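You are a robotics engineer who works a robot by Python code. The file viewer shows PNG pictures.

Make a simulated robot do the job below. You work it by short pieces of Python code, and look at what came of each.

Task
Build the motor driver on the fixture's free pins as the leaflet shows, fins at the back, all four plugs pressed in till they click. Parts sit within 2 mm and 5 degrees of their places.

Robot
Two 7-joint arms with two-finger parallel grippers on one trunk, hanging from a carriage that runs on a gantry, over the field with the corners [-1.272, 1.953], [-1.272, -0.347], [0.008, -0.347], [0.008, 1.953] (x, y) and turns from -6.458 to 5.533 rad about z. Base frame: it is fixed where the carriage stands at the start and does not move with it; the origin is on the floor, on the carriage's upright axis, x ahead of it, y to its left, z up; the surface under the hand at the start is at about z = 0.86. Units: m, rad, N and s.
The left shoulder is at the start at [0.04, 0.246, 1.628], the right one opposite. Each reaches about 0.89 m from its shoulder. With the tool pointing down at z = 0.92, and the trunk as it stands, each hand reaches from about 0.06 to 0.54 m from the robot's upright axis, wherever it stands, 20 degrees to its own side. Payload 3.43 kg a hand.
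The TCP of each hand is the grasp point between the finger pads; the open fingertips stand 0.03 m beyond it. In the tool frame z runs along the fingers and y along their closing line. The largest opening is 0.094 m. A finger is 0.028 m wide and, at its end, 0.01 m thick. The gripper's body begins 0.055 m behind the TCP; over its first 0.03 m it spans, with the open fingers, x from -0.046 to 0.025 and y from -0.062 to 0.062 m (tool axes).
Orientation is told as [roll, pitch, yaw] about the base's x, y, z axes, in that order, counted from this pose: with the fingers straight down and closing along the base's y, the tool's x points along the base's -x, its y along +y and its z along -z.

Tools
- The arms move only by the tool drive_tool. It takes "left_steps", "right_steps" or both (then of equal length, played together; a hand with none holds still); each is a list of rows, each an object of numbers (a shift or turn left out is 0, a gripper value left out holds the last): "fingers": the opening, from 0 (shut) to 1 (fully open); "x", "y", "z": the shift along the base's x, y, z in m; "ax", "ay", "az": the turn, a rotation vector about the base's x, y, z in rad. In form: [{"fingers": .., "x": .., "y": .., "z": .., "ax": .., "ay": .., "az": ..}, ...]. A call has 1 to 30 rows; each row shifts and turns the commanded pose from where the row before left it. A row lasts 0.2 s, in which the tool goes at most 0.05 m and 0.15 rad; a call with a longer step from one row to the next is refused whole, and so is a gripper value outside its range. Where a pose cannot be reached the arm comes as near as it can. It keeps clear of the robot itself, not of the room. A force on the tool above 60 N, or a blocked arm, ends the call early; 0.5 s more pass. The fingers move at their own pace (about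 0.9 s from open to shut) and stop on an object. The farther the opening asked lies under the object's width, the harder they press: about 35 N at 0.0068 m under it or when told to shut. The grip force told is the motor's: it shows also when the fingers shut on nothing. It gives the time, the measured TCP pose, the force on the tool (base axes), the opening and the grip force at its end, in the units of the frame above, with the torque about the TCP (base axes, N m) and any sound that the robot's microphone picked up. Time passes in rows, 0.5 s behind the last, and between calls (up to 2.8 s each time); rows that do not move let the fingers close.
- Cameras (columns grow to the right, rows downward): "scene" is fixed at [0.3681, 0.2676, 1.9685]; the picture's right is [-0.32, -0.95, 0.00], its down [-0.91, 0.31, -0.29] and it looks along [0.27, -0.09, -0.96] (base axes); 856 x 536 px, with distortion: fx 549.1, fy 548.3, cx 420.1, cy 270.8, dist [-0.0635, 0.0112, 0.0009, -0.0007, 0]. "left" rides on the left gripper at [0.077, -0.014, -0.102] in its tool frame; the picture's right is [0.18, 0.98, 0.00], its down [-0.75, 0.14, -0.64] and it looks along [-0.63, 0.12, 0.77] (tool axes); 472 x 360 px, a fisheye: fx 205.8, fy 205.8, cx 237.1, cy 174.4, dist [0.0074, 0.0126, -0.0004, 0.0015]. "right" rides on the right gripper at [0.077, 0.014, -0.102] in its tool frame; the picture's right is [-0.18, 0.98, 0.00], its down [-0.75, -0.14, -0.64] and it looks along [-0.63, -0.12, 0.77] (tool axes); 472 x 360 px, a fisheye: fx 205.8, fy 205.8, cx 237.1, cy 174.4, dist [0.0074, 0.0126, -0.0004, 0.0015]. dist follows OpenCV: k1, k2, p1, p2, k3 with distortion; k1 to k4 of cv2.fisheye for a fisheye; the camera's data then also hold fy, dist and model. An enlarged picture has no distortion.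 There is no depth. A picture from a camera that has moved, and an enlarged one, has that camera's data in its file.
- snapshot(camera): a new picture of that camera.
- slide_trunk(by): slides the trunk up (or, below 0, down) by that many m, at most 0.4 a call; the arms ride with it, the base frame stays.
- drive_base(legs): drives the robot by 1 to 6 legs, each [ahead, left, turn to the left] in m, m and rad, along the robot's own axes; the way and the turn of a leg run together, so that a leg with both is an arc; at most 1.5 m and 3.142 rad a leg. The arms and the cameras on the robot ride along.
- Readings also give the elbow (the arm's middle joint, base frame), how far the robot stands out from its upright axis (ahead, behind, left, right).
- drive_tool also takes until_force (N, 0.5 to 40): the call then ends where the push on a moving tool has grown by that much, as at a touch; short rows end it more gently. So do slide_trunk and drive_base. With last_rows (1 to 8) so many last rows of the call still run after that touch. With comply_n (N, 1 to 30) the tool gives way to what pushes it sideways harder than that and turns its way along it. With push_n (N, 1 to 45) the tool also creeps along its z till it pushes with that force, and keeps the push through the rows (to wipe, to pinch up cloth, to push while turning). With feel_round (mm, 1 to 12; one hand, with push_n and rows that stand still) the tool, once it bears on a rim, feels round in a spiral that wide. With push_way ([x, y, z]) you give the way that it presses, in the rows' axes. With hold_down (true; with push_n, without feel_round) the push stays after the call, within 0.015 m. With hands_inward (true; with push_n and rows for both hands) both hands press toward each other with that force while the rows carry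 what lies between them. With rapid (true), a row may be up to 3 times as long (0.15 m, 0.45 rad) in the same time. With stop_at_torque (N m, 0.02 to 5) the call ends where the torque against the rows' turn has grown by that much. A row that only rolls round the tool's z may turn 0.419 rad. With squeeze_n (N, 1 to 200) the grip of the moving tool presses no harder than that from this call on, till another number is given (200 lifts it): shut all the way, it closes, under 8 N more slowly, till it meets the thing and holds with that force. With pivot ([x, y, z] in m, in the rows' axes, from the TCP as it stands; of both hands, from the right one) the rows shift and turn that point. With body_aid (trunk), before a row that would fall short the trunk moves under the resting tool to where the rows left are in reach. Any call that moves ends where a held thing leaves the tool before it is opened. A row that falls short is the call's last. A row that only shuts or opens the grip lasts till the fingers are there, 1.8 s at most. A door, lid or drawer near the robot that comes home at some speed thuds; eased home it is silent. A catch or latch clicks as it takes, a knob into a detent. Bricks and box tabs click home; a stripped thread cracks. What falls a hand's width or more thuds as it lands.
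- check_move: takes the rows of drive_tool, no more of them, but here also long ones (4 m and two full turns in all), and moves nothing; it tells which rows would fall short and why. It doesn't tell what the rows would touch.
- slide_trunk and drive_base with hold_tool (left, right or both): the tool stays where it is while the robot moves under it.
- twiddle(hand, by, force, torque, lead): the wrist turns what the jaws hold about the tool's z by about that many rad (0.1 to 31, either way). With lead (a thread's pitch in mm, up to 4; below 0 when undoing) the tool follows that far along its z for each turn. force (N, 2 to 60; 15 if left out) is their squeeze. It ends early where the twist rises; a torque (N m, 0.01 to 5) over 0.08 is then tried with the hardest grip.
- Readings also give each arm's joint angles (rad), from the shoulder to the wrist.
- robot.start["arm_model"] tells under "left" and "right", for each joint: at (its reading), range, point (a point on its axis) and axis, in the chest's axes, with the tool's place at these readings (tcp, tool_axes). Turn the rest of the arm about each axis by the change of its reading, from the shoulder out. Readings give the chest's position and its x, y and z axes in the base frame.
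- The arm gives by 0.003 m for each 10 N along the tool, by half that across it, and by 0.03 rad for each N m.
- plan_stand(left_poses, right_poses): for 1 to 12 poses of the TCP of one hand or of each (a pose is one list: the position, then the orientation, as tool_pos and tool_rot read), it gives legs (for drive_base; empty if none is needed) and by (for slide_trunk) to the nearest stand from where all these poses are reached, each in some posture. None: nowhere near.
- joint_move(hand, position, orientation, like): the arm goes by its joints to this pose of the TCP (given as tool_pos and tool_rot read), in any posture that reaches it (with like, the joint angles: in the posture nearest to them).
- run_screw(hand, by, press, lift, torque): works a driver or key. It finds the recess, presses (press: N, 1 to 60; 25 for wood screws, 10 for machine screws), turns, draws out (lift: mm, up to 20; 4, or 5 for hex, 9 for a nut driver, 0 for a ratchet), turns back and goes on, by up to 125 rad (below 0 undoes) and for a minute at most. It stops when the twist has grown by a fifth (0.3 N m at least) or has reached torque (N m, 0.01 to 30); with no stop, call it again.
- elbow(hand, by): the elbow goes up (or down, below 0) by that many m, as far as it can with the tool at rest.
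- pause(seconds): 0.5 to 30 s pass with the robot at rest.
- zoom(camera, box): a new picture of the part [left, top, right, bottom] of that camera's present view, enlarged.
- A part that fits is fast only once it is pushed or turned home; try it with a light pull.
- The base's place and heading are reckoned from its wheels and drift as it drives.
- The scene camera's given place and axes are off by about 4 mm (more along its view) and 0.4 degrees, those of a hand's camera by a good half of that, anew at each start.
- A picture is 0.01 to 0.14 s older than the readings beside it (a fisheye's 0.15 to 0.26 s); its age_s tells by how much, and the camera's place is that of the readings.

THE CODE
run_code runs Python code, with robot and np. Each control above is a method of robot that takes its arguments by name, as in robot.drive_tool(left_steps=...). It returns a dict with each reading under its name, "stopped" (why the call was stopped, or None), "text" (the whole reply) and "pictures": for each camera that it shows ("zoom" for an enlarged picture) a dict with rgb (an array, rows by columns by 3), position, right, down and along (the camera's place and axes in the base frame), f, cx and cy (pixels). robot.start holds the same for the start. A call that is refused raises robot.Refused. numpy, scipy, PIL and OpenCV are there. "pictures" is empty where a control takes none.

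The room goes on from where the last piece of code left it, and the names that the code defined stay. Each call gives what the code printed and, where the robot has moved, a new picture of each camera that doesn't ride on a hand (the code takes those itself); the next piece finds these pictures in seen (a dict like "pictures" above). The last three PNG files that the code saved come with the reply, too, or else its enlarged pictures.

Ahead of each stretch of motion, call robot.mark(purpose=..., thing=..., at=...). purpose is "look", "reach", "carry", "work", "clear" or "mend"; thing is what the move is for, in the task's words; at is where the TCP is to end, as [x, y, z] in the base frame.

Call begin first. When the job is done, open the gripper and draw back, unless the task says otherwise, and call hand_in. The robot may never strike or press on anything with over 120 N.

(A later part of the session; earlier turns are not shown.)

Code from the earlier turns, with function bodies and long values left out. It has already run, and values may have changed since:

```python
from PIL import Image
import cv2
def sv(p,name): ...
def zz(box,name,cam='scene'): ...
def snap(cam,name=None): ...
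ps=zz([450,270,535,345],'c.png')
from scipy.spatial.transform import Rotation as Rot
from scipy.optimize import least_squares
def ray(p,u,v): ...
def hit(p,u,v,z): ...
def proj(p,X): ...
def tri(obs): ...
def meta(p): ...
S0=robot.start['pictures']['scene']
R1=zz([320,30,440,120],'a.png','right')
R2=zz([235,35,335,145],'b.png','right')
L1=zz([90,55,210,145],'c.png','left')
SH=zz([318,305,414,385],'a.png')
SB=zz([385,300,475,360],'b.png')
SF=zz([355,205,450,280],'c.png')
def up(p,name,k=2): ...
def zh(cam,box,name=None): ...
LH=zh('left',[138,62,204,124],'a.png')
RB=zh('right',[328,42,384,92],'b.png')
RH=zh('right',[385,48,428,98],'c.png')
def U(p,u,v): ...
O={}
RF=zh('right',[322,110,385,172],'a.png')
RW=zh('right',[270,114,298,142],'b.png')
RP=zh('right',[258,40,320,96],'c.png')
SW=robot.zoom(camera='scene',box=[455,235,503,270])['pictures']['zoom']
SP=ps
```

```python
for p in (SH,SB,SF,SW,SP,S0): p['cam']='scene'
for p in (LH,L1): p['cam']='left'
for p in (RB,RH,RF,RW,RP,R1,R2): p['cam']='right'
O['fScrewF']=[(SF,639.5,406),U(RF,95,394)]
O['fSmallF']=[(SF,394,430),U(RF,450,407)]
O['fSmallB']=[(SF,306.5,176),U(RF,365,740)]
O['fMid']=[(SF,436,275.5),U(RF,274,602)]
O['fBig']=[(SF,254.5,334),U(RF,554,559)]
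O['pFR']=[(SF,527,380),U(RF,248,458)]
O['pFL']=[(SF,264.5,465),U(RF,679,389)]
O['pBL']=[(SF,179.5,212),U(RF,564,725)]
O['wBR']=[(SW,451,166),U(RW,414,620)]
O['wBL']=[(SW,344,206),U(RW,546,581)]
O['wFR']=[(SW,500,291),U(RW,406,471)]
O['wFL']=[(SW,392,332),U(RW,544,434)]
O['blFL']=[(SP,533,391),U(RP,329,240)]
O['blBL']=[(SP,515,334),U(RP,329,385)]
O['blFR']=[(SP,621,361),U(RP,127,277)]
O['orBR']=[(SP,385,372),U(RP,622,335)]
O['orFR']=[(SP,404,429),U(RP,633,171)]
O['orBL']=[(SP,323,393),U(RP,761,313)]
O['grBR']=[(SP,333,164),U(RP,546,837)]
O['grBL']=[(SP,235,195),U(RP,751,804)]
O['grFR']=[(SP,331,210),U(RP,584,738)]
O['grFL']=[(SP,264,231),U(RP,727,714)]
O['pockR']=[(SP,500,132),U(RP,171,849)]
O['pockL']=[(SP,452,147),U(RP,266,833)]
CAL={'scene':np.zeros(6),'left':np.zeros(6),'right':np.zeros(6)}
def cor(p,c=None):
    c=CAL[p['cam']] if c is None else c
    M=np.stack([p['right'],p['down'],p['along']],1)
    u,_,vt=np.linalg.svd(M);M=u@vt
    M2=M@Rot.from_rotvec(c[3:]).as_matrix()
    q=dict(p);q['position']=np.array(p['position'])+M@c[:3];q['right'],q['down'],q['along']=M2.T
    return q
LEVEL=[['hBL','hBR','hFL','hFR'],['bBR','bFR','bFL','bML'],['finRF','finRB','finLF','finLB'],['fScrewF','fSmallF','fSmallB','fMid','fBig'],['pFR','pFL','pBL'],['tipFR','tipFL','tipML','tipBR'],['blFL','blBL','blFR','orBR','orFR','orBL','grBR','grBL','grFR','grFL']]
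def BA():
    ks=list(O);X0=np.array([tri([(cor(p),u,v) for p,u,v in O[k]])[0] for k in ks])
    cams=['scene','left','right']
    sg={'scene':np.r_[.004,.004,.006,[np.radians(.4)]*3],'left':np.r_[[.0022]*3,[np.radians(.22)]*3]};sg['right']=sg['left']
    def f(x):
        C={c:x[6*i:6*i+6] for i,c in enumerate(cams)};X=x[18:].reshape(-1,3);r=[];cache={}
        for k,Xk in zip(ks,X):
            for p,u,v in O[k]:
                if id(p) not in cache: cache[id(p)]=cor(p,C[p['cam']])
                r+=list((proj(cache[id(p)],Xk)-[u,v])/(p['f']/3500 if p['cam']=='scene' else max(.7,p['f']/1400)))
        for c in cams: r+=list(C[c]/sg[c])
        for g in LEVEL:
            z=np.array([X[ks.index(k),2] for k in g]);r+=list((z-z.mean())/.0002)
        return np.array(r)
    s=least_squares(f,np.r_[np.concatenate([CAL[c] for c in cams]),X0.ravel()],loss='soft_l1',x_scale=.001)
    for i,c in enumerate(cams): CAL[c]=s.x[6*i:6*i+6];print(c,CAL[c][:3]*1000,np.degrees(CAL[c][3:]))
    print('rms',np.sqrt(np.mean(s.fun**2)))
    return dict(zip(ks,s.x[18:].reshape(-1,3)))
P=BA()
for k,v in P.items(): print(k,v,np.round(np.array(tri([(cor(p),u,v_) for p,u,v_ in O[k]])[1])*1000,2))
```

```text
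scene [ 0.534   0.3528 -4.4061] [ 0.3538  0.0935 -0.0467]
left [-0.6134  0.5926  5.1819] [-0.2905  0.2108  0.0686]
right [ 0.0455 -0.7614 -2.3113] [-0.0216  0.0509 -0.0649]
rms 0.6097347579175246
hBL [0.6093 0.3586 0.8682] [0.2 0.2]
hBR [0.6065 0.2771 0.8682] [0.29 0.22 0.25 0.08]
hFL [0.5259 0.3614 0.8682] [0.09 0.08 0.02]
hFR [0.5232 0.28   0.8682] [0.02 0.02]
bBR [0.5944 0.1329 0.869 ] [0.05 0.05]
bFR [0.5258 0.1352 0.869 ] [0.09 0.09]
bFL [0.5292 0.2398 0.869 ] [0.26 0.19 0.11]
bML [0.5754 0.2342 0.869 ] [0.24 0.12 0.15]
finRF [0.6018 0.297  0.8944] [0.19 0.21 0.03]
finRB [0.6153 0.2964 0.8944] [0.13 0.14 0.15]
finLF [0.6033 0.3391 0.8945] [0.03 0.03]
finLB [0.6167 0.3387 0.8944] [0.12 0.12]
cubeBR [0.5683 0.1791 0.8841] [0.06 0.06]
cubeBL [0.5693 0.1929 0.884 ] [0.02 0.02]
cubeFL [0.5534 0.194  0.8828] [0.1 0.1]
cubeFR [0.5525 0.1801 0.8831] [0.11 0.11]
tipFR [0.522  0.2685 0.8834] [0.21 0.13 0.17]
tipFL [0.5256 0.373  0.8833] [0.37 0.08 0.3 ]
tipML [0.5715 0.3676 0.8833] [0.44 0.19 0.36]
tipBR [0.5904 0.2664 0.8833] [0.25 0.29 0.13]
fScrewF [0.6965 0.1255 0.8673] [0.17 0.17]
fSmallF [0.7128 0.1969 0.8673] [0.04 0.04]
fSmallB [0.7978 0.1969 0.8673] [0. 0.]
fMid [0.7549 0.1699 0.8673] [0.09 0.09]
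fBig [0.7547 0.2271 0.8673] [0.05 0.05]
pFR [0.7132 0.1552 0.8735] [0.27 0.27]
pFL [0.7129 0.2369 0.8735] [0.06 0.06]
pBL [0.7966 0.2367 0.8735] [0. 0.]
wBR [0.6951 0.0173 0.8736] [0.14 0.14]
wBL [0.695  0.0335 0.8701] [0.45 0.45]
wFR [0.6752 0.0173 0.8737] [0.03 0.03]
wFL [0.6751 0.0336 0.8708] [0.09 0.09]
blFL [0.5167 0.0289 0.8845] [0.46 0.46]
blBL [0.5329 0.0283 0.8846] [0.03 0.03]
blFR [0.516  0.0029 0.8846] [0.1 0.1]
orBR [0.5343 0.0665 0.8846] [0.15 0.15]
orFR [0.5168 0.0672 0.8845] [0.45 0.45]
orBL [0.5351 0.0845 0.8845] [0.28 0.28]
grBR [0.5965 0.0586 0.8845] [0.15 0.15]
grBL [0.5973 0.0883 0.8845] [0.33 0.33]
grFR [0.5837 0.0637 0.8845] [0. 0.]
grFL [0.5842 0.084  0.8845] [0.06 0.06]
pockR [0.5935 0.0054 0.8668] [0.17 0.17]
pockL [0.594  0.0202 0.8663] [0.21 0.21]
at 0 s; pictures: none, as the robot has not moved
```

```python
AM=robot.start['arm_model']
R0=np.diag([-1.,1,-1])
def Rtool(rpy): return Rot.from_euler('xyz',rpy).as_matrix()@R0
def rpy_of(R): return Rot.from_matrix(R@R0.T).as_euler('xyz')
def Rz(a): return Rot.from_rotvec([0,0,a]).as_matrix()
def Ry(a): return Rot.from_rotvec([0,a,0]).as_matrix()
def Rx(a): return Rot.from_rotvec([a,0,0]).as_matrix()
def rod(a,t):
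    K=np.array([[0,-a[2],a[1]],[a[2],0,-a[0]],[-a[1],a[0],0]]);return np.eye(3)+np.sin(t)*K+(1-np.cos(t))*K@K
AMn={h:{k:np.array(v) for k,v in AM[h].items()} for h in AM}
for h in AMn: AMn[h]['axis']=AMn[h]['axis']/np.linalg.norm(AMn[h]['axis'],axis=1,keepdims=True)
def fk(h,q):
    m=AMn[h];R=np.eye(3);t=np.zeros(3);pts=[];axs=[]
    for i in range(7):
        p=m['point'][i];pts.append(R@p+t);axs.append(R@m['axis'][i])
        Ri=rod(m['axis'][i],q[i]-m['at'][i]);t=R@(p-Ri@p)+t;R=R@Ri
    return R@m['tcp']+t,R@m['tool_axes'].T,np.array(pts),np.array(axs)
def ik(h,pos,R,stand,q0=None,w=0.003):
    # stand: x,y,heading,chest z
    Rc=Rz(stand[2]);pc=np.array([stand[0],stand[1],stand[3]])
    p=Rc.T@(np.array(pos)-pc);Rr=Rc.T@R;m=AMn[h];lo,hi=m['range'].T;mid=(lo+hi)/2;half=(hi-lo)/2
    q0=np.array(m['at'] if q0 is None else q0)
    def f(q):
        a,b,_,_=fk(h,q);return np.r_[(a-p)*5,Rot.from_matrix(b@Rr.T).as_rotvec(),w*((q-mid)/half)**3,w*.3*(q-q0)]
    s=least_squares(f,np.clip(q0,lo+.02,hi-.02),bounds=(lo+.01,hi-.01),max_nfev=60)
    pts=fk(h,s.x)[2]@Rc.T+pc
    return s.x,np.linalg.norm(s.fun[:6]),np.min(np.minimum(s.x-lo,hi-s.x)),pts
d=np.radians
def tip2tcp(tip,R,back=0.022): return np.array(tip)-R[:,2]*back
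Rw=Rtool([0,d(35),0]); print(Rw[:,2])
Rs=Rtool([0,d(-55),0])
poses={'fin':([.609,.318,.902],Rtool([0,0,0])),'finF':([.798,.196,.914],Rtool([0,0,0])),'finFup':([.798,.196,.96],Rtool([0,0,0])),
'cube':([.561,.186,.903],Rtool([0,0,0])),'blue+':([.525,.016,.90],Rtool([0,0,d(90)])),'blueF+':([.765,.22,.93],Rtool([0,0,d(90)])),
'blue-':([.525,.016,.90],Rtool([0,0,d(-90)])),'blueF-':([.765,.22,.93],Rtool([0,0,d(-90)])),
'wpick':(tip2tcp([.685,.025,.866],Rw),Rw),'wset':(tip2tcp([.685,.06,.876],Rs),Rs)}
for h,stands in (('right',[(0,.1,d(60),1.45),(0,.2,d(45),1.4),(0,.1,d(60),1.38),(0,.25,d(30),1.35)]),('left',[(0,0,d(-60),1.45),(0,0,d(-45),1.4),(0,0,d(-60),1.38),(0,-.05,d(-30),1.35)])):
    for st in stands:
        print(h,np.round(st,2))
        for k,(p,R) in poses.items():
            q,e,mg,pts=ik(h,p,R,st);print('   ',k,np.round(q,2),round(e,3),round(mg,2),np.round(pts[3],2))
```

```text
[-0.5736  0.     -0.8192]
right [0.   0.1  1.05 1.45]
    fin [ 0.28  0.09  0.32  1.25  0.21 -1.54  0.5 ] 0.0 0.47 [0.33 0.1  1.13]
    finF [ 0.59  0.47  0.58  0.6  -0.03 -1.33  0.34] 0.0 0.56 [0.47 0.09 1.22]
    finFup [ 0.54  0.42  0.61  0.83  0.07 -1.5   0.25] 0.0 0.5 [0.46 0.09 1.2 ]
    cube [-0.05 -0.01  0.46  1.66  0.42 -1.61  0.17] 0.0 0.39 [0.25 0.01 1.11]
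    blue+ [-0.07 -0.25  1.23  1.84 -0.75 -1.6  -1.01] 0.0 0.16 [0.18 0.03 1.11]
    blueF+ [ 0.49  0.47  0.54  0.77 -0.63 -1.4  -0.6 ] 0.0 0.61 [0.46 0.07 1.2 ]
    blue- [-0.19 -0.16  0.79  1.83  0.84 -1.6   0.97] 0.0 0.24 [ 0.19 -0.01  1.11]
    blueF- [ 0.63  0.31  0.61  0.73  0.72 -1.37  1.25] 0.0 0.64 [0.44 0.13 1.21]
    wpick [ 0.54  0.7   0.83  0.18  0.   -1.64  0.02] 0.009 0.15 [0.51 0.02 1.25]
    wset [-0.5   0.49 -0.01  1.56  0.65 -0.64  0.87] 0.0 0.65 [ 0.31 -0.17  1.17]
right [0.   0.2  0.79 1.4 ]
    fin [ 0.28  0.07  0.13  1.4   0.28 -1.68  0.36] 0.0 0.32 [0.31 0.12 1.08]
    finF [ 0.68  0.38  0.42  0.69 -0.07 -1.45  0.3 ] 0.0 0.55 [0.45 0.11 1.18]
    finFup [ 0.66  0.36  0.43  0.87  0.02 -1.6   0.22] 0.0 0.4 [0.45 0.11 1.17]
    cube [-0.04  0.06  0.3   1.77  0.39 -1.76  0.1 ] 0.0 0.25 [0.23 0.04 1.06]
    blue+ [-0.13 -0.15  0.87  1.94  0.05 -1.74 -1.72] 0.0 0.25 [0.17 0.05 1.06]
    blueF+ [ 0.63  0.41  0.42  0.79 -0.82 -1.5  -0.54] 0.0 0.51 [0.45 0.1  1.17]
    blue- [-0.22 -0.01  0.63  1.9   0.7  -1.77  1.04] 0.0 0.24 [0.18 0.01 1.06]
    blueF- [ 0.68  0.25  0.35  0.81  0.77 -1.52  1.17] 0.0 0.49 [0.43 0.15 1.17]
    wpick [ 0.74  0.64  0.55  0.18  0.   -1.73 -0.04] 0.005 0.15 [0.49 0.04 1.23]
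    wset [-0.45  0.35  0.22  1.7   0.34 -0.59  0.59] 0.0 0.71 [ 0.21 -0.11  1.1 ]
right [0.   0.1  1.05 1.38]
    fin [ 0.26  0.13  0.25  1.45  0.33 -1.74  0.44] 0.0 0.27 [0.34 0.09 1.06]
    finF [ 0.53  0.42  0.6   0.92  0.13 -1.58  0.2 ] 0.0 0.43 [0.45 0.09 1.13]
    finFup [ 0.53  0.42  0.58  1.05  0.16 -1.71  0.19] 0.0 0.3 [0.45 0.09 1.13]
    cube [-0.09  0.07  0.4   1.85  0.42 -1.82  0.24] 0.0 0.19 [ 0.26 -0.01  1.04]
    blue+ [-0.28 -0.14  0.79  2.06  0.49 -1.79 -1.8 ] 0.0 0.21 [ 0.18 -0.04  1.05]
    blueF+ [ 0.49  0.38  0.7   1.05 -0.59 -1.67 -0.71] 0.0 0.34 [0.44 0.08 1.12]
    blue- [-0.33 -0.05  0.68  2.04  0.76 -1.82  1.21] 0.0 0.19 [ 0.19 -0.07  1.05]
    blueF- [ 0.54  0.36  0.43  1.    0.77 -1.66  1.3 ] 0.0 0.35 [0.44 0.11 1.13]
    wpick [ 0.38  0.54  0.94  0.74 -0.02 -2.    0.04] 0.046 0.01 [0.46 0.02 1.13]
    wset [-0.59  0.42  0.17  1.81  0.62 -0.75  0.69] 0.0 0.56 [ 0.29 -0.19  1.11]
right [0.   0.25 0.52 1.35]
    fin [ 0.41  0.02 -0.08  1.36  0.27 -1.77  0.33] 0.0 0.23 [0.3  0.13 1.05]
    finF [ 1.    0.27  0.16  0.36 -0.02 -1.39  0.23] 0.0 0.32 [0.46 0.12 1.2 ]
    finFup [ 0.93  0.26  0.19  0.62 -0.1  -1.58  0.3 ] 0.0 0.43 [0.45 0.12 1.18]
    cube [ 0.1   0.1   0.1   1.75  0.28 -1.87  0.14] 0.0 0.13 [0.23 0.06 1.02]
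    blue+ [-0.05 -0.01  0.61  1.92  0.05 -1.88 -1.71] 0.0 0.13 [0.17 0.05 1.01]
    blueF+ [ 0.89  0.29  0.17  0.6  -0.75 -1.5  -0.63] 0.0 0.51 [0.44 0.1  1.17]
    blue- [-0.11  0.12  0.44  1.91  0.49 -1.9   1.2 ] 0.0 0.11 [0.18 0.01 1.01]
    blueF- [ 0.89  0.13  0.14  0.64  0.68 -1.53  1.23] 0.0 0.48 [0.43 0.15 1.16]
    wpick [ 0.95  0.49  0.29  0.18  0.   -1.78 -0.05] 0.063 0.14 [0.46 0.04 1.2 ]
    wset [-0.25  0.38  0.13  1.74  0.17 -0.69  0.49] 0.0 0.77 [ 0.18 -0.08  1.04]
left [ 0.    0.   -1.05  1.45]
    fin [ 0.02  0.19  1.48  1.38  0.69 -1.57 -1.12] 0.0 0.44 [0.32 0.13 1.12]
    finF [ 0.36  0.6   1.17  0.69  0.54 -1.34 -0.72] 0.0 0.65 [0.47 0.11 1.21]
    finFup [ 0.34  0.59  1.09  0.85  0.71 -1.49 -0.84] 0.0 0.51 [0.47 0.11 1.2 ]
    cube [-0.08 -0.08  1.13  1.71  0.8  -1.62 -0.88] 0.0 0.32 [0.23 0.1  1.11]
    blue+ [-0.19 -0.08  0.55  1.8   0.95 -1.61  1.12] 0.0 0.32 [0.2  0.12 1.11]
    blueF+ [ 0.33  0.54  1.2   0.86  0.89 -1.41  0.48] 0.0 0.58 [0.46 0.1  1.19]
    blue- [-0.21 -0.14  0.63  1.84  0.59 -1.59 -1.76] 0.0 0.27 [0.19 0.11 1.11]
    blueF- [ 0.13  0.49  1.28  1.02 -0.23 -1.52 -1.61] 0.0 0.48 [0.42 0.14 1.17]
    wpick [ 0.61  0.65  0.79  0.18  0.   -1.63  0.09] 0.019 0.14 [0.51 0.06 1.25]
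    wset [-0.46  0.17  0.37  1.59  0.44 -0.47  0.54] 0.0 0.57 [0.23 0.23 1.14]
left [ 0.    0.   -0.79  1.4 ]
    fin [ 0.01  0.19  1.01  1.54  0.62 -1.73 -0.84] 0.0 0.27 [0.28 0.2  1.07]
    finF [ 0.62  0.49  0.71  0.69  0.64 -1.43 -0.68] 0.0 0.58 [0.46 0.14 1.18]
    finFup [ 0.58  0.51  0.61  0.84  0.74 -1.6  -0.73] 0.0 0.41 [0.46 0.15 1.17]
    cube [-0.14  0.06  0.65  1.81  0.7  -1.78 -0.54] 0.0 0.23 [0.21 0.19 1.06]
    blue+ [-0.12  0.14  0.11  1.83  0.83 -1.78  1.45] 0.0 0.23 [0.23 0.19 1.06]
    blueF+ [ 0.5   0.46  0.69  0.9   0.92 -1.56  0.63] 0.0 0.44 [0.44 0.15 1.15]
    blue- [-0.14  0.06  0.22  1.85  0.52 -1.76 -1.51] 0.0 0.25 [0.21 0.18 1.06]
    blueF- [ 0.36  0.44  0.86  1.08 -0.12 -1.63 -1.6 ] 0.0 0.37 [0.41 0.17 1.13]
    wpick [ 0.87  0.46  0.48  0.18  0.   -1.7   0.17] 0.04 0.14 [0.49 0.09 1.23]
    wset [-0.28  0.26  0.09  1.66  0.51 -0.63  0.41] 0.0 0.67 [0.22 0.25 1.08]
left [ 0.    0.   -1.05  1.38]
    fin [-0.09  0.18  1.42  1.6   0.58 -1.79 -0.94] 0.0 0.21 [0.3  0.16 1.05]
    finF [ 0.3   0.59  1.04  0.93  0.74 -1.59 -0.83] 0.0 0.42 [0.46 0.11 1.13]
    finFup [ 0.22  0.6   1.    1.09  0.66 -1.75 -0.71] 0.0 0.25 [0.46 0.13 1.13]
    cube [-0.22 -0.03  1.05  1.91  0.7  -1.84 -0.67] 0.0 0.17 [0.22 0.15 1.05]
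    blue+ [-0.32  0.06  0.45  2.01  0.83 -1.83  1.39] 0.0 0.18 [0.22 0.17 1.05]
    blueF+ [ 0.16  0.54  1.05  1.12  0.85 -1.73  0.65] 0.0 0.28 [0.43 0.14 1.11]
    blue- [-0.3  -0.    0.52  2.03  0.65 -1.81 -1.66] 0.0 0.2 [0.21 0.16 1.05]
    blueF- [ 0.15  0.47  1.28  1.24 -0.08 -1.73 -1.75] 0.0 0.28 [0.41 0.13 1.1 ]
    wpick [ 0.45  0.5   0.88  0.73 -0.02 -2.    0.12] 0.032 0.01 [0.46 0.06 1.13]
    wset [-0.53  0.15  0.43  1.83  0.43 -0.64  0.46] 0.0 0.55 [0.22 0.24 1.08]
left [ 0.   -0.05 -0.52  1.35]
    fin [ 0.14  0.29  0.71  1.5   0.5  -1.83 -0.71] 0.0 0.17 [0.28 0.21 1.04]
    finF [ 0.86  0.43  0.4   0.52  0.37 -1.45 -0.42] 0.0 0.49 [0.45 0.15 1.18]
    finFup [ 0.89  0.43  0.33  0.62  0.64 -1.57 -0.65] 0.0 0.43 [0.45 0.15 1.18]
    cube [-0.01  0.17  0.42  1.8   0.53 -1.9  -0.4 ] 0.0 0.11 [0.21 0.19 1.02]
    blue+ [ 0.03  0.21 -0.09  1.83  0.69 -1.91  1.53] 0.0 0.09 [0.23 0.18 1.02]
    blueF+ [ 0.79  0.41  0.39  0.69  0.91 -1.56  0.63] 0.0 0.45 [0.44 0.15 1.15]
    blue- [ 0.01  0.12  0.03  1.85  0.39 -1.89 -1.45] 0.0 0.12 [0.21 0.16 1.01]
    blueF- [ 0.62  0.42  0.54  0.92 -0.16 -1.66 -1.56] 0.0 0.35 [0.41 0.18 1.12]
    wpick [ 1.02  0.29  0.28  0.18  0.   -1.76  0.16] 0.095 0.14 [0.46 0.09 1.21]
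    wset [-0.12  0.27 -0.03  1.7   0.4  -0.73  0.3 ] 0.0 0.67 [0.19 0.22 1.02]
at 0 s; pictures: none, as the robot has not moved
```

```python
Rw=Rx(d(-11))@Rtool([0,d(30),0]);Rs=Rtool([0,d(-60),0])
poses['wpick']=(tip2tcp([.685,.025,.866],Rw),Rw);poses['wpickup']=(tip2tcp([.685,.025,.91],Rw),Rw)
poses['wset']=(tip2tcp([.555,.045,.886],Rs),Rs)
poses['blue+up']=([.525,.016,.96],Rtool([0,0,d(90)]));poses['blue-up']=([.525,.016,.96],Rtool([0,0,d(-90)]))
poses['or']=([.525,.075,.96],Rtool([0,0,0]))
for st in [(0,0,d(60),1.47),(0,0,d(75),1.47),(0,0,d(75),1.44),(0,.06,d(65),1.46),(0,-.05,d(80),1.47),(0,0,d(70),1.5)]:
    print(np.round(st,2),{k:(round(r[1],3),round(r[2],2)) for k,(p,R) in poses.items() for r in [ik('right',p,R,st)]})
print(ik('right',[.552,-.049,1.1436],R0,(0,0,d(75),1.627)))
r=robot.plan_stand(right_poses=[list(map(float,np.r_[p,rpy_of(R)])) for k,(p,R) in poses.items() if k not in('or','blue+up')]);print(r['text'])
for uv in [(339,401),(540,340),(745,268)]: print(hit(cor(S0),*uv,.856))
```

```text
[0.   0.   1.05 1.47] {'fin': (np.float64(0.0), np.float64(0.52)), 'finF': (np.float64(0.109), np.float64(0.14)), 'finFup': (np.float64(0.023), np.float64(0.14)), 'cube': (np.float64(0.0), np.float64(0.43)), 'blue+': (np.float64(0.0), np.float64(0.28)), 'blueF+': (np.float64(0.018), np.float64(0.14)), 'blue-': (np.float64(0.0), np.float64(0.28)), 'blueF-': (np.float64(0.018), np.float64(0.14)), 'wpick': (np.float64(0.048), np.float64(0.14)), 'wset': (np.float64(0.0), np.float64(0.23)), 'wpickup': (np.float64(0.0), np.float64(0.21)), 'blue+up': (np.float64(0.0), np.float64(0.3)), 'blue-up': (np.float64(0.0), np.float64(0.27)), 'or': (np.float64(0.0), np.float64(0.28))}
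[0.   0.   1.31 1.47] {'fin': (np.float64(0.0), np.float64(0.55)), 'finF': (np.float64(0.0), np.float64(0.41)), 'finFup': (np.float64(0.0), np.float64(0.57)), 'cube': (np.float64(0.0), np.float64(0.38)), 'blue+': (np.float64(0.0), np.float64(0.16)), 'blueF+': (np.float64(0.0), np.float64(0.62)), 'blue-': (np.float64(0.0), np.float64(0.17)), 'blueF-': (np.float64(0.0), np.float64(0.61)), 'wpick': (np.float64(0.0), np.float64(0.31)), 'wset': (np.float64(0.0), np.float64(0.35)), 'wpickup': (np.float64(0.0), np.float64(0.1)), 'blue+up': (np.float64(0.0), np.float64(0.19)), 'blue-up': (np.float64(0.0), np.float64(0.26)), 'or': (np.float64(0.0), np.float64(0.28))}
[0.   0.   1.31 1.44] {'fin': (np.float64(0.0), np.float64(0.46)), 'finF': (np.float64(0.0), np.float64(0.63)), 'finFup': (np.float64(0.0), np.float64(0.47)), 'cube': (np.float64(0.0), np.float64(0.36)), 'blue+': (np.float64(0.0), np.float64(0.12)), 'blueF+': (np.float64(0.0), np.float64(0.54)), 'blue-': (np.float64(0.0), np.float64(0.21)), 'blueF-': (np.float64(0.0), np.float64(0.61)), 'wpick': (np.float64(0.0), np.float64(0.16)), 'wset': (np.float64(0.0), np.float64(0.31)), 'wpickup': (np.float64(0.016), np.float64(0.01)), 'blue+up': (np.float64(0.0), np.float64(0.21)), 'blue-up': (np.float64(0.0), np.float64(0.19)), 'or': (np.float64(0.0), np.float64(0.2))}
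[0.   0.06 1.13 1.46] {'fin': (np.float64(0.0), np.float64(0.51)), 'finF': (np.float64(0.0), np.float64(0.49)), 'finFup': (np.float64(0.0), np.float64(0.54)), 'cube': (np.float64(0.0), np.float64(0.39)), 'blue+': (np.float64(0.0), np.float64(0.13)), 'blueF+': (np.float64(0.0), np.float64(0.64)), 'blue-': (np.float64(0.0), np.float64(0.21)), 'blueF-': (np.float64(0.0), np.float64(0.65)), 'wpick': (np.float64(0.0), np.float64(0.28)), 'wset': (np.float64(0.0), np.float64(0.15)), 'wpickup': (np.float64(0.0), np.float64(0.08)), 'blue+up': (np.float64(0.0), np.float64(0.23)), 'blue-up': (np.float64(0.0), np.float64(0.25)), 'or': (np.float64(0.0), np.float64(0.26))}
[ 0.   -0.05  1.4   1.47] {'fin': (np.float64(0.0), np.float64(0.58)), 'finF': (np.float64(0.009), np.float64(0.15)), 'finFup': (np.float64(0.0), np.float64(0.61)), 'cube': (np.float64(0.0), np.float64(0.41)), 'blue+': (np.float64(0.0), np.float64(0.11)), 'blueF+': (np.float64(0.0), np.float64(0.58)), 'blue-': (np.float64(0.0), np.float64(0.18)), 'blueF-': (np.float64(0.0), np.float64(0.53)), 'wpick': (np.float64(0.0), np.float64(0.33)), 'wset': (np.float64(0.0), np.float64(0.34)), 'wpickup': (np.float64(0.0), np.float64(0.11)), 'blue+up': (np.float64(0.0), np.float64(0.2)), 'blue-up': (np.float64(0.0), np.float64(0.27)), 'or': (np.float64(0.0), np.float64(0.28))}
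[0.   0.   1.22 1.5 ] {'fin': (np.float64(0.0), np.float64(0.57)), 'finF': (np.float64(0.076), np.float64(0.14)), 'finFup': (np.float64(0.0), np.float64(0.38)), 'cube': (np.float64(0.0), np.float64(0.41)), 'blue+': (np.float64(0.0), np.float64(0.16)), 'blueF+': (np.float64(0.0), np.float64(0.38)), 'blue-': (np.float64(0.0), np.float64(0.15)), 'blueF-': (np.float64(0.0), np.float64(0.36)), 'wpick': (np.float64(0.055), np.float64(0.14)), 'wset': (np.float64(0.0), np.float64(0.42)), 'wpickup': (np.float64(0.0), np.float64(0.26)), 'blue+up': (np.float64(0.0), np.float64(0.16)), 'blue-up': (np.float64(0.0), np.float64(0.26)), 'or': (np.float64(0.0), np.float64(0.3))}
(array([-0.2471, -0.1518,  1.0773,  2.0051,  0.6783, -1.8055, -0.4337]), np.float64(9.186747297334636e-06), np.float64(0.20167180715544042), array([[ 0.1777, -0.0062,  1.627 ],
       [ 0.2482, -0.0251,  1.627 ],
       [ 0.227 , -0.0448,  1.5296],
       [ 0.2073, -0.085 ,  1.2946],
       [ 0.483 , -0.017 ,  1.3154],
       [ 0.552 , -0.049 ,  1.3336],
       [ 0.552 , -0.0489,  1.2786]]))
legs: [[0.0047, 0.15, 0.0], [0.0, 0.0, 1.047]]
by: -0.4
[0.485  0.3948 0.856 ]
[ 0.4689 -0.0291  0.856 ]
[ 0.4708 -0.5024  0.856 ]
at 0 s; pictures: scene
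```

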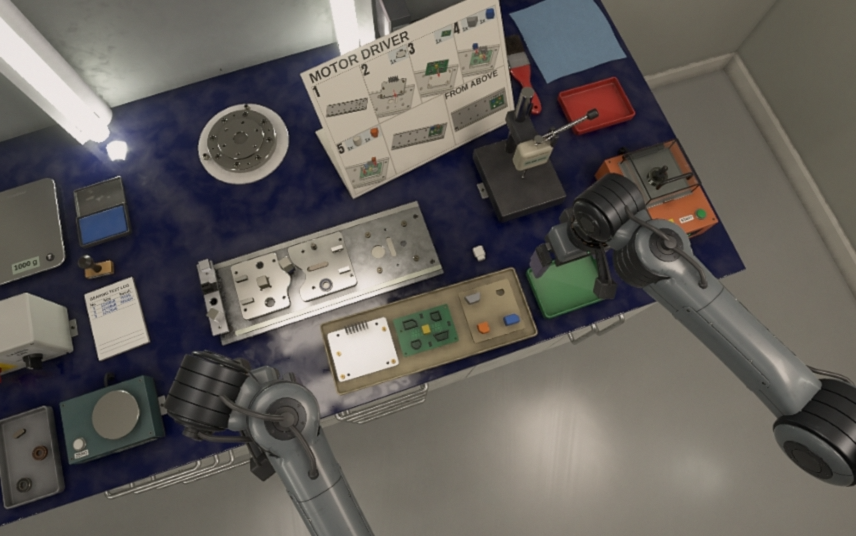

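```python
def show(r):
    global LAST
    LAST=r
    print('stopped',r['stopped'],'t',r['time_s'])
    for k in ('right_tool_pos','right_tool_rot','right_ft_force','right_wrist_torque','right_gripper_width','right_grasp_force','right_joint angles','chest position'): print(' ',k,r.get(k))
robot.mark(purpose='reach',thing='finned heat sink plate',at=[0.552,-0.049,0.985])
r=robot.drive_base(legs=[[0,0,1.31]],hold_tool='right');print(r['text'])
```

```text
time_s: 7.4
left_tool_pos: [-0.0427, 0.6606, 1.2105]
left_tool_rot: [0.001, 0.0, 0.871]
left_ft_force: [-0.5, -0.2, 0.7]
left_wrist_torque: [0.01, -0.03, -0.01]
left_gripper_width: 0.0942
left_grasp_force: 0.1
left_joint angles: [0.276, 0.302, 0.136, 1.527, 0.745, -1.943, -0.929]
left_elbow: [-0.1697, 0.3463, 1.3253]
right_tool_pos: [0.5507, -0.0561, 1.1427]
right_tool_rot: [0.001, 0.001, -0.012]
right_ft_force: [1.0, 0.6, -0.3]
right_wrist_torque: [0.01, 0.0, -0.01]
right_gripper_width: 0.0939
right_grasp_force: 0.0
right_joint angles: [-0.136, -0.044, 0.586, 1.918, 0.199, -1.785, 0.103]
right_elbow: [0.2052, -0.1454, 1.287]
trunk travel left (down, up): [-0.781, 0.0]
robot x, y, heading: [-0.0022, -0.0015, 0.871]
stands out: [0.531, 0.094, 0.52, 0.513]
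chest position: [0.0004, -0.0005, 1.6272]
chest axes: [[0.6439, 0.7651, 0.0], [-0.7651, 0.6439, 0.0], [0.0, 0.0, 1.0]]
cut short: leg 1
at 7 s; pictures: scene
```

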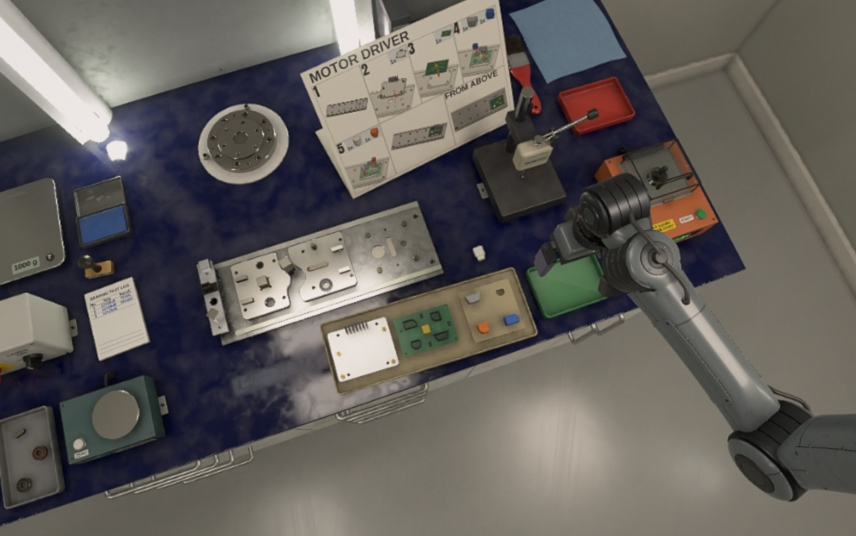

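```python
robot.mark(purpose='reach',thing='finned heat sink plate',at=[0.527,0.212,0.985])
r=robot.drive_base(legs=[[0.037,0.016,0.42]]);print(r['text'])
if r['stopped'] is None:
    r=robot.slide_trunk(by=-0.16);print(r['text'])
pr=snap('right');up(pr,'a.png');pl=snap('left','b.png')
```

```text
time_s: 9.3
left_tool_pos: [-0.3069, 0.6229, 1.2112]
left_tool_rot: [0.001, 0.0, 1.296]
left_ft_force: [-0.5, -0.6, 0.7]
left_wrist_torque: [0.02, 0.02, -0.01]
left_gripper_width: 0.0942
left_grasp_force: 0.0
left_joint angles: [0.276, 0.302, 0.136, 1.527, 0.745, -1.943, -0.929]
left_elbow: [-0.2929, 0.2877, 1.3254]
right_tool_pos: [0.5282, 0.2143, 1.1432]
right_tool_rot: [0.002, 0.002, 0.414]
right_ft_force: [0.1, 0.4, -0.6]
right_wrist_torque: [0.0, -0.03, 0.0]
right_gripper_width: 0.0939
right_grasp_force: 0.0
right_joint angles: [-0.136, -0.044, 0.586, 1.918, 0.197, -1.785, 0.101]
right_elbow: [0.248, -0.0098, 1.2878]
trunk travel left (down, up): [-0.781, 0.0]
robot x, y, heading: [0.0, 0.0418, 1.291]
stands out: [0.532, 0.094, 0.52, 0.513]
chest position: [0.003, 0.0391, 1.6284]
chest axes: [[0.2712, 0.9625, 0.0001], [-0.9625, 0.2712, 0.0001], [0.0001, -0.0001, 1.0]]
time_s: 11.8
left_tool_pos: [-0.3092, 0.6235, 1.0522]
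left_tool_rot: [0.001, 0.0, 1.296]
left_ft_force: [0.0, 0.9, 0.1]
left_wrist_torque: [0.02, 0.01, -0.02]
left_gripper_width: 0.0942
left_grasp_force: 0.1
left_joint angles: [0.274, 0.3, 0.136, 1.531, 0.738, -1.944, -0.923]
left_elbow: [-0.2931, 0.2873, 1.1676]
right_tool_pos: [0.5281, 0.2145, 0.984]
right_tool_rot: [0.002, 0.002, 0.414]
right_ft_force: [0.2, 0.1, 0.5]
right_wrist_torque: [0.03, 0.01, -0.01]
right_gripper_width: 0.0939
right_grasp_force: 0.1
right_joint angles: [-0.138, -0.042, 0.585, 1.92, 0.202, -1.787, 0.099]
right_elbow: [0.2501, -0.0094, 1.1299]
trunk travel left (down, up): [-0.621, 0.16]
robot x, y, heading: [0.0, 0.0419, 1.291]
stands out: [0.532, 0.094, 0.52, 0.513]
chest position: [0.0038, 0.0402, 1.4682]
chest axes: [[0.2707, 0.9627, 0.0], [-0.9627, 0.2707, 0.0], [0.0, 0.0, 1.0]]
at 12 s; pictures: scene, a.png, b.png
```

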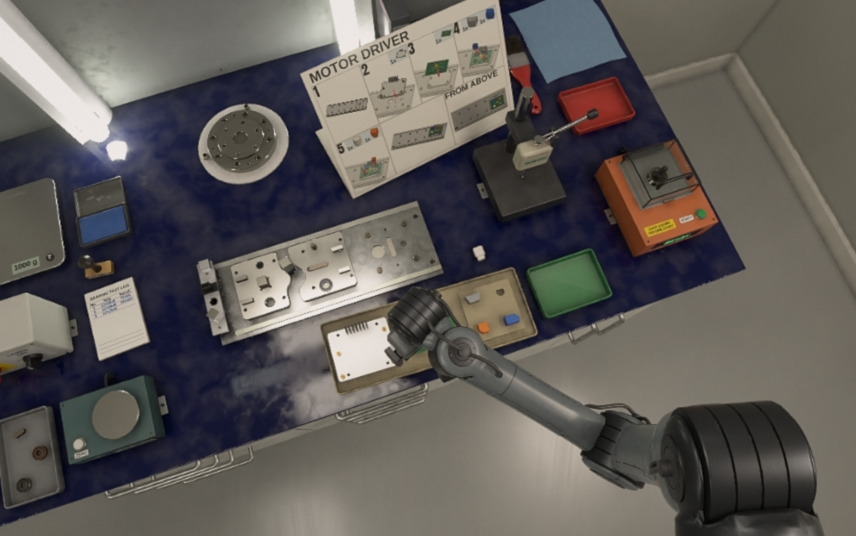

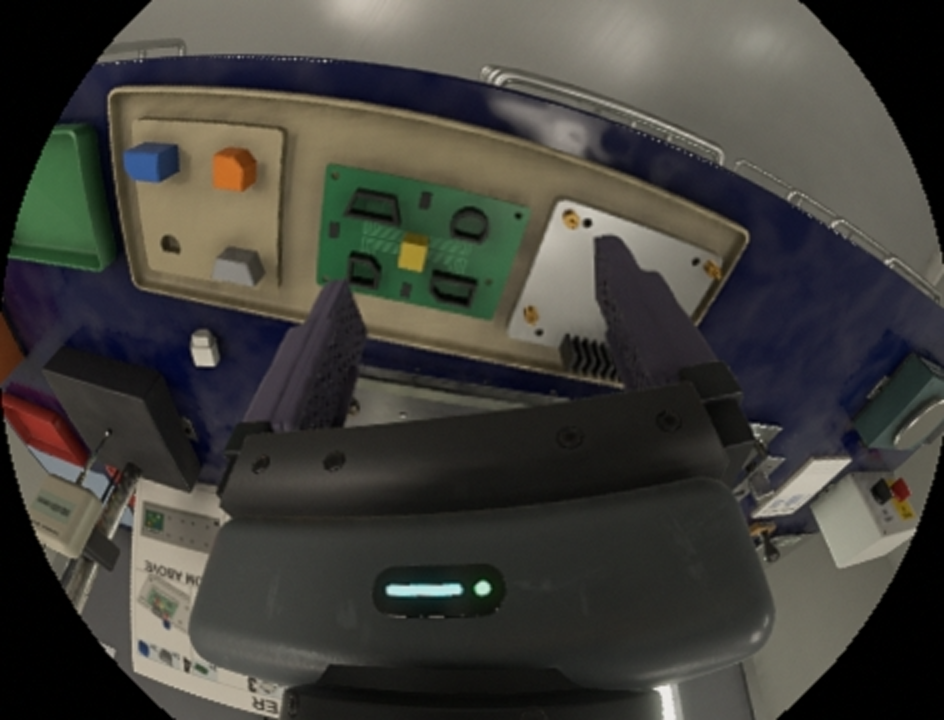

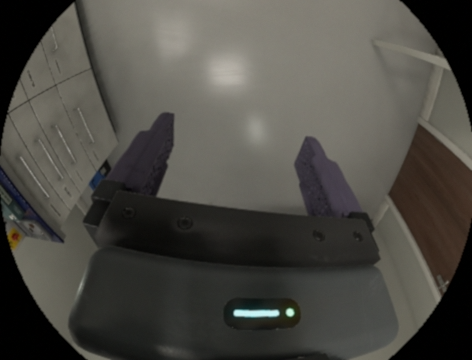

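```python
LAST=r
def state():
    return np.array(LAST['right_tool_pos']),Rtool(LAST['right_tool_rot'])
VIEW=[0]
def newview(name=None):
    global FV
    FV=snap('right');FV['cam']='right';VIEW[0]+=1;FV['view']=VIEW[0]
    if name: up(FV,name)
    return FV
def zat(X,half,name=None):
    X=np.array(X,float);c=proj(cor(FV),X);s=half/np.linalg.norm(X-FV['position'])*205.8
    box=[max(0,c[0]-s),max(0,c[1]-s),min(471,c[0]+s),min(359,c[1]+s)]
    p=zh('right',box,name);p['cam']='right';p['view']=VIEW[0];return p
newview()
A1=zat([.56,.186,.87],.058,'a.png');A2=zat([.575,.29,.872],.05,'b.png');A3=zat([.555,.045,.88],.05,'c.png')
print(meta(A1))
```

```text
{'position': array([0.4537, 0.1963, 1.0855]), 'right': array([-0.2274,  0.9738,  0.0035]), 'down': array([0.7485, 0.1724, 0.6404]), 'along': array([ 0.623 ,  0.1483, -0.7681]), 'f': 852.3, 'cx': 382.0, 'cy': 479.1, 'age_s': 0.199, 'cam': 'right', 'view': 1}
at 12 s; pictures: a.png, b.png, c.png
```

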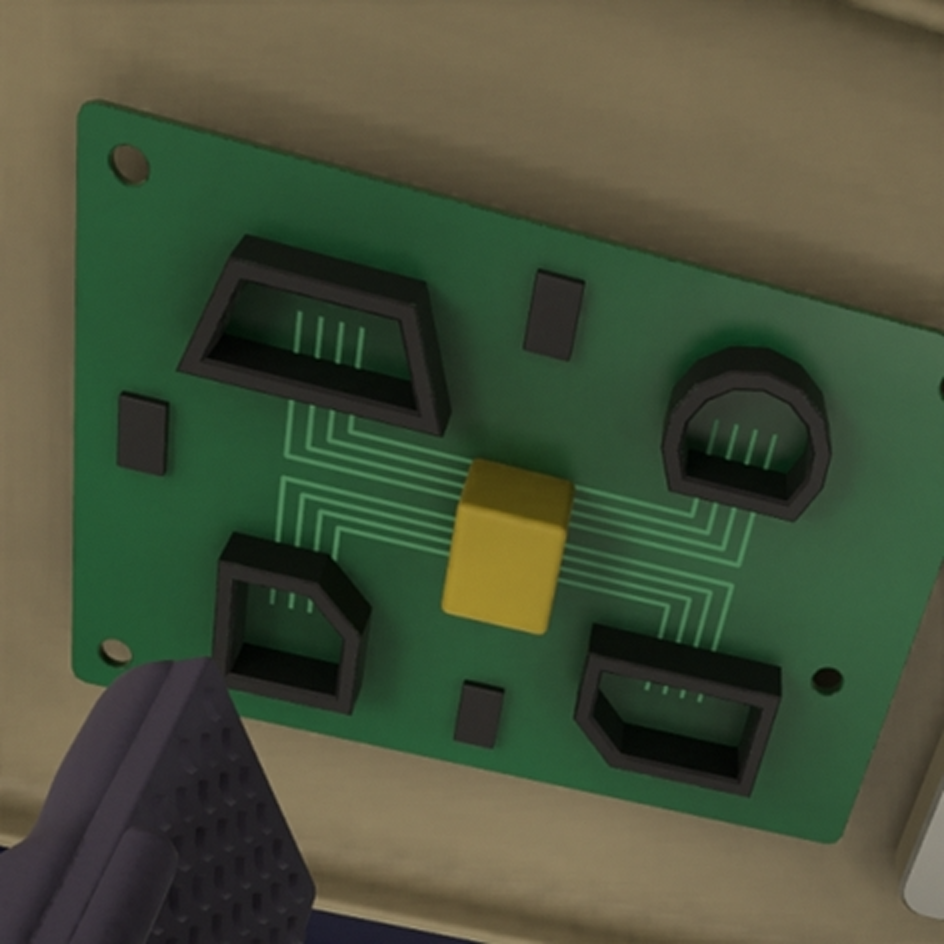

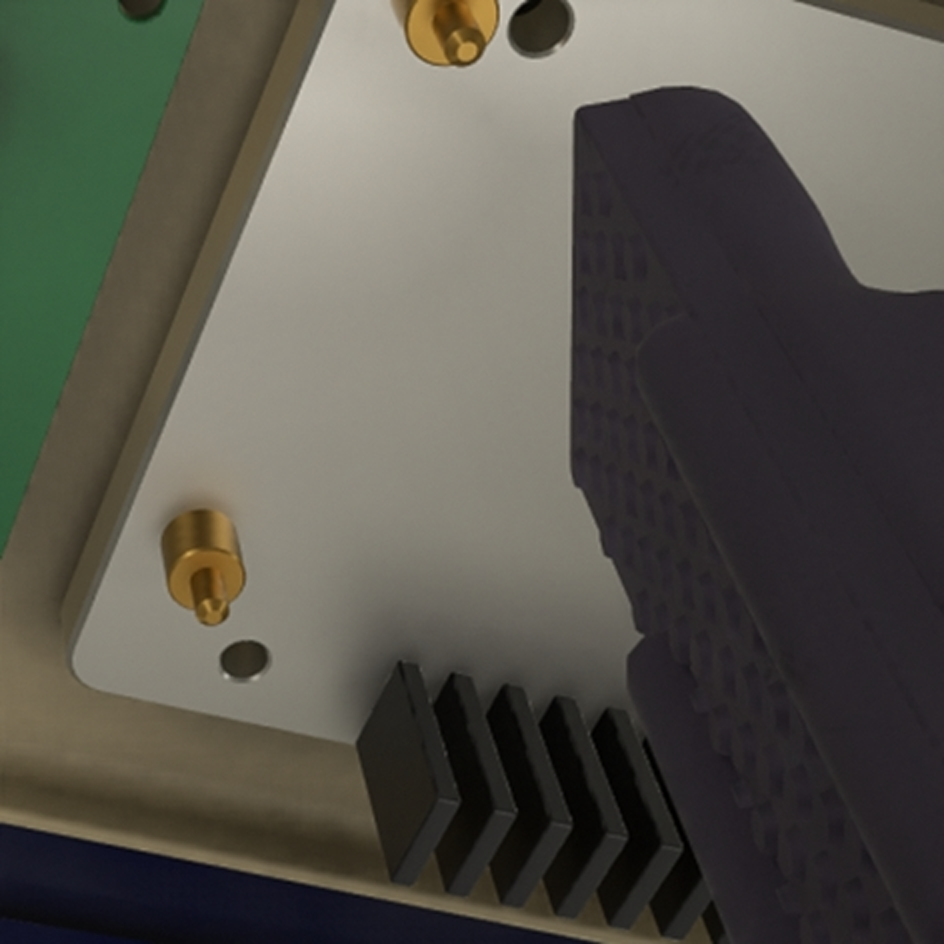

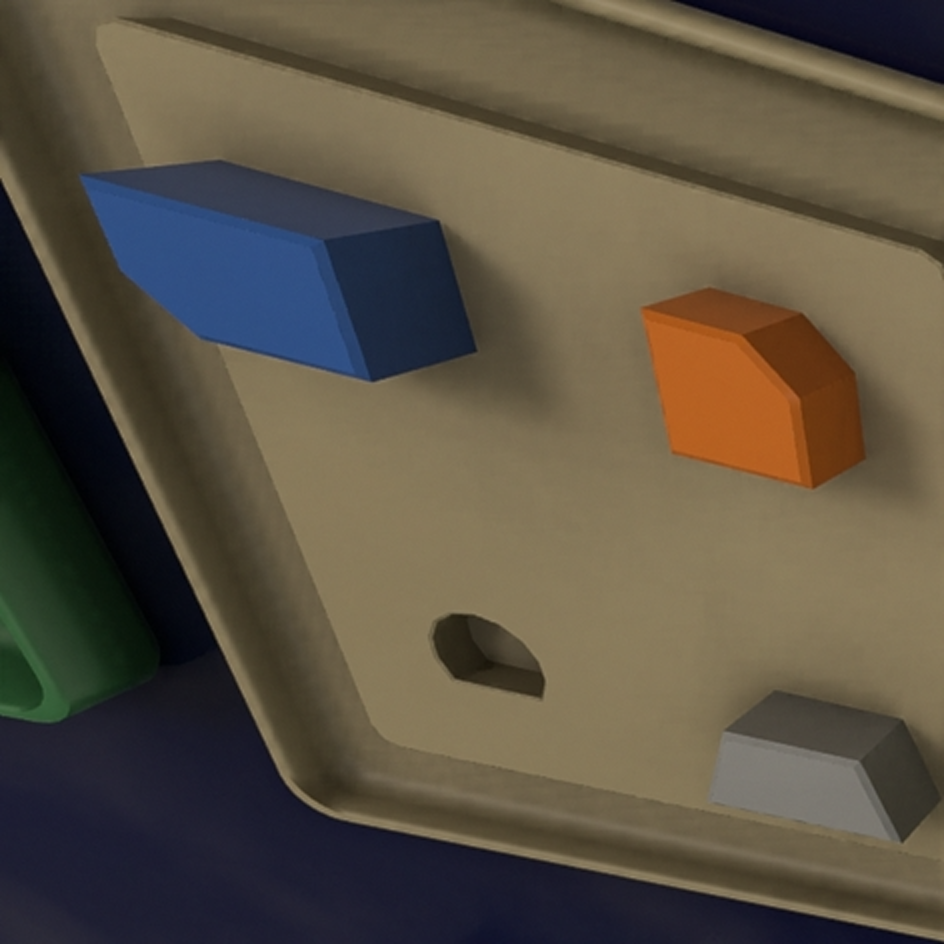

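```python
for p in (RB,RH,RF,RW,RP,R1,R2): p['view']=0
for p in (LH,L1): p['view']=-1
def add(p,**kw):
    for k,(u,v) in kw.items(): O.setdefault(k,[]).append(U(p,u,v) if p['cam']!='scene' else (p,u,v))
add(A1,bFR=(129,164),bBR=(115.5,653),bML=(827.5,681))
add(A2,hFR=(541,26),hBR=(245.5,661),tipFR=(467,52),tipBR=(213,617),finRF=(450,800),finRB=(402,884))
add(A3,pockR=(463,683),pockL=(542,700),blFL=(313,246),blBL=(358,372),blFR=(88,187),orFR=(648,319),orBR=(674,450),orBL=(802,480),grFR=(727,742),grFL=(852,769),grBL=(889,836),grBR=(714,800))
# socket rim corners (outer top)
add(A1,sgBR=(177,369),sgBL=(443,437),soBL=(351,714),sbBL=(751,796),sbFL=(780,696),swBR=(668,491),swBL=(795,521))
add(RB,sgBR=(209,493),sgBL=(412,457),soBL=(300,753),sbBL=(639,691),sbFL=(682,580),swBR=(598,421),swBL=(707,405))
add(SB,sgBR=(593,265),sgBL=(454,307),soBL=(424,113),sbBL=(181,191),swBR=(332,346),swBL=(259,367))
LEVEL.append(['sgBR','sgBL','soBL','sbBL','sbFL','swBR','swBL'])
from scipy.sparse import lil_matrix
VC={};ODO=np.zeros(3)
def cor(p,c=None,vc=None,odo=None):
    c=CAL[p['cam']] if c is None else c
    M=np.stack([p['right'],p['down'],p['along']],1)
    u,_,vt=np.linalg.svd(M);M=u@vt
    pos=np.array(p['position'])+M@c[:3];M=M@Rot.from_rotvec(c[3:]).as_matrix()
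    if p['cam']!='scene':
        v=VC.get(p.get('view'),np.zeros(6)) if vc is None else vc
        pos=pos+v[:3];M=Rot.from_rotvec(v[3:]).as_matrix()@M
        if p.get('view',1)<=0:
            o=ODO if odo is None else odo
            pos=Rz(o[2])@pos+[o[0],o[1],0];M=Rz(o[2])@M
    q=dict(p);q['position']=pos;q['right'],q['down'],q['along']=M.T
    return q
EXTRA=[]
def BA(verbose=True):
    global ODO
    ks=[k for k in O if len(O[k])>1];X0=np.array([tri([(cor(p),u,v) for p,u,v in O[k]])[0] for k in ks])
    cams=['scene','left','right'];views=sorted({p['view'] for k in ks for p,_,_ in O[k] if p['cam']!='scene'})
    sg={'scene':np.r_[.004,.004,.006,[np.radians(.4)]*3],'left':np.r_[[.0022]*3,[np.radians(.22)]*3]};sg['right']=sg['left']
    n0=21+6*len(views);pics={}
    for i,k in enumerate(ks):
        for p,u,v in O[k]: pics.setdefault(id(p),[p,[],[]]);pics[id(p)][1].append(i);pics[id(p)][2].append((u,v))
    def f(x):
        C={c:x[6*i:6*i+6] for i,c in enumerate(cams)};odo=x[18:21];V={w:x[21+6*i:27+6*i] for i,w in enumerate(views)};X=x[n0:].reshape(-1,3);r=[]
        for p,ii,uv in pics.values():
            q=cor(p,C[p['cam']],V.get(p.get('view')),odo)
            r.append(((proj(q,X[ii])-uv)/(p['f']/3500 if p['cam']=='scene' else max(.7,p['f']/1400))).ravel())
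        for c in cams: r.append(C[c]/sg[c])
        r.append(odo/[.004,.004,.01])
        for w in views: r.append(V[w]/np.r_[[.0004]*3,[.001]*3])
        for g in LEVEL:
            z=np.array([X[ks.index(k),2] for k in g if k in ks]);r.append((z-z.mean())/.0002)
        for e in EXTRA: r.append(e(C,dict(zip(ks,X))))
        return np.concatenate(r)
    x0=np.r_[np.concatenate([CAL[c] for c in cams]),ODO,np.concatenate([VC.get(w,np.zeros(6)) for w in views]),X0.ravel()]
    s=least_squares(f,x0,loss='soft_l1',f_scale=1.5,x_scale=.001,max_nfev=30)
    for i,c in enumerate(cams): CAL[c]=s.x[6*i:6*i+6];print(c,CAL[c][:3]*1000,np.degrees(CAL[c][3:]))
    ODO=s.x[18:21];print('odo',ODO)
    for i,w in enumerate(views):
        VC[w]=s.x[21+6*i:27+6*i]
        if verbose: print('view',w,np.round(VC[w]*1000,2))
    print('rms',np.sqrt(np.mean(s.fun**2)))
    cov=np.linalg.inv(s.jac.T@s.jac);global SD;SD=dict(zip(ks,np.sqrt(np.diag(cov))[n0:].reshape(-1,3)));print('sd right cam',np.sqrt(np.diag(cov))[12:18]*1000)
    return dict(zip(ks,s.x[n0:].reshape(-1,3)))
def rep(pre=''):
    for k,v in P.items():
        if k.startswith(pre): print(k,v,np.round(np.array(tri([(cor(p),u,v_) for p,u,v_ in O[k]])[1])*1000,2))
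P=BA();rep();print(SD['finRF'])
F1=zh('right',[110,130,200,220],'a.png');F2=zh('right',[280,108,370,198],'b.png')
for p in (F1,F2): p['cam']='right';p['view']=1
F12state=state()
A4=zat([.68,.025,.866],.025,'c.png')
```

```text
scene [ 2.1954  0.377  -6.7512] [ 0.3419 -0.0702 -0.0865]
left [-0.8704  1.3123  4.01  ] [-0.3848  0.3994  0.084 ]
right [ 0.0865 -1.4182 -2.0769] [-0.2897  0.1793  0.0142]
odo [-0.0011  0.0002  0.0007]
view -1 [ 0.09 -0.01 -0.04  0.35 -0.24  0.12]
view 0 [-0.1   0.01 -0.01 -0.21  0.51  0.15]
view 1 [ 0.03  0.01  0.03  0.65 -0.62 -0.04]
rms 1.0200593073283157
sd right cam [1.8212 1.9254 2.3604 2.2539 2.4816 2.3656]
hBL [0.6093 0.3606 0.8681] [0.19 0.19]
hBR [0.6066 0.279  0.8681] [0.22 0.24 0.32 0.14 0.23]
hFL [0.5257 0.3631 0.868 ] [0.18 0.16 0.06]
hFR [0.5231 0.2816 0.8681] [0.18 0.1  0.1 ]
bBR [0.5946 0.1345 0.8686] [0.15 0.09 0.11]
bFR [0.5258 0.1366 0.8685] [0.13 0.05 0.1 ]
bFL [0.5292 0.2413 0.8687] [0.26 0.21 0.14]
bML [0.5755 0.236  0.8687] [0.19 0.19 0.16 0.11]
finRF [0.6017 0.2987 0.8946] [0.19 0.31 0.04 0.1 ]
finRB [0.6153 0.2982 0.8946] [0.12 0.02 0.2  0.21]
finLF [0.6031 0.3409 0.8946] [0.01 0.01]
finLB [0.6166 0.3405 0.8946] [0.08 0.08]
cubeBR [0.5683 0.1806 0.8839] [0.03 0.03]
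cubeBL [0.5693 0.1944 0.8839] [0.05 0.05]
cubeFL [0.5533 0.1955 0.8826] [0.12 0.12]
cubeFR [0.5525 0.1815 0.8829] [0.08 0.08]
tipFR [0.5219 0.2699 0.8833] [0.08 0.14 0.15 0.17]
tipFL [0.5253 0.3746 0.8832] [0.31 0.07 0.24]
tipML [0.5713 0.3694 0.8833] [0.39 0.16 0.32]
tipBR [0.5905 0.2679 0.8833] [0.11 0.45 0.22 0.38]
fScrewF [0.6966 0.1271 0.8678] [0.18 0.18]
fSmallF [0.7129 0.1987 0.8678] [0.06 0.06]
fSmallB [0.7982 0.1989 0.8679] [0.06 0.06]
fMid [0.7552 0.1717 0.8679] [0.13 0.13]
fBig [0.7549 0.229  0.8679] [0.01 0.01]
pFR [0.7133 0.1569 0.874 ] [0.27 0.27]
pFL [0.713  0.2387 0.8741] [0.07 0.07]
pBL [0.797  0.2387 0.874 ] [0.05 0.05]
wBR [0.6954 0.0188 0.8738] [0.16 0.16]
wBL [0.6954 0.035  0.8702] [0.46 0.46]
wFR [0.6755 0.0187 0.8739] [0.01 0.01]
wFL [0.6754 0.035  0.8709] [0.11 0.11]
blFL [0.5167 0.0295 0.8852] [0.72 0.44 0.32]
blBL [0.5327 0.0286 0.8852] [0.16 0.06 0.2 ]
blFR [0.5159 0.0032 0.8857] [0.25 0.13 0.15]
orBR [0.5345 0.0679 0.8846] [0.37 0.24 0.2 ]
orFR [0.5168 0.0686 0.8844] [0.65 0.39 0.27]
orBL [0.5349 0.0858 0.8845] [0.34 0.32 0.23]
grBR [0.5966 0.06   0.8846] [0.1  0.14 0.06]
grBL [0.5972 0.0897 0.8847] [0.29 0.29 0.1 ]
grFR [0.5837 0.0651 0.8846] [0.22 0.08 0.15]
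grFL [0.5842 0.0853 0.8846] [0.28 0.15 0.18]
pockR [0.5948 0.0071 0.8639] [0.85 0.15 0.73]
pockL [0.5944 0.0217 0.8658] [0.28 0.13 0.18]
sgBR [0.5459 0.1448 0.8776] [0.16 0.19 0.08]
sgBL [0.5471 0.1778 0.8776] [0.05 0.02 0.04]
soBL [0.5915 0.1696 0.8776] [0.36 0.29 0.17]
sbBL [0.5922 0.2283 0.8776] [0.21 0.05 0.25]
sbFL [0.5745 0.2287 0.8777] [0.35 0.35]
swBR [0.5476 0.207  0.8777] [0.19 0.13 0.08]
swBL [0.5482 0.2241 0.8776] [0.19 0.14 0.12]
[0.0023 0.002  0.0027]
at 12 s; pictures: a.png, b.png, c.png
```

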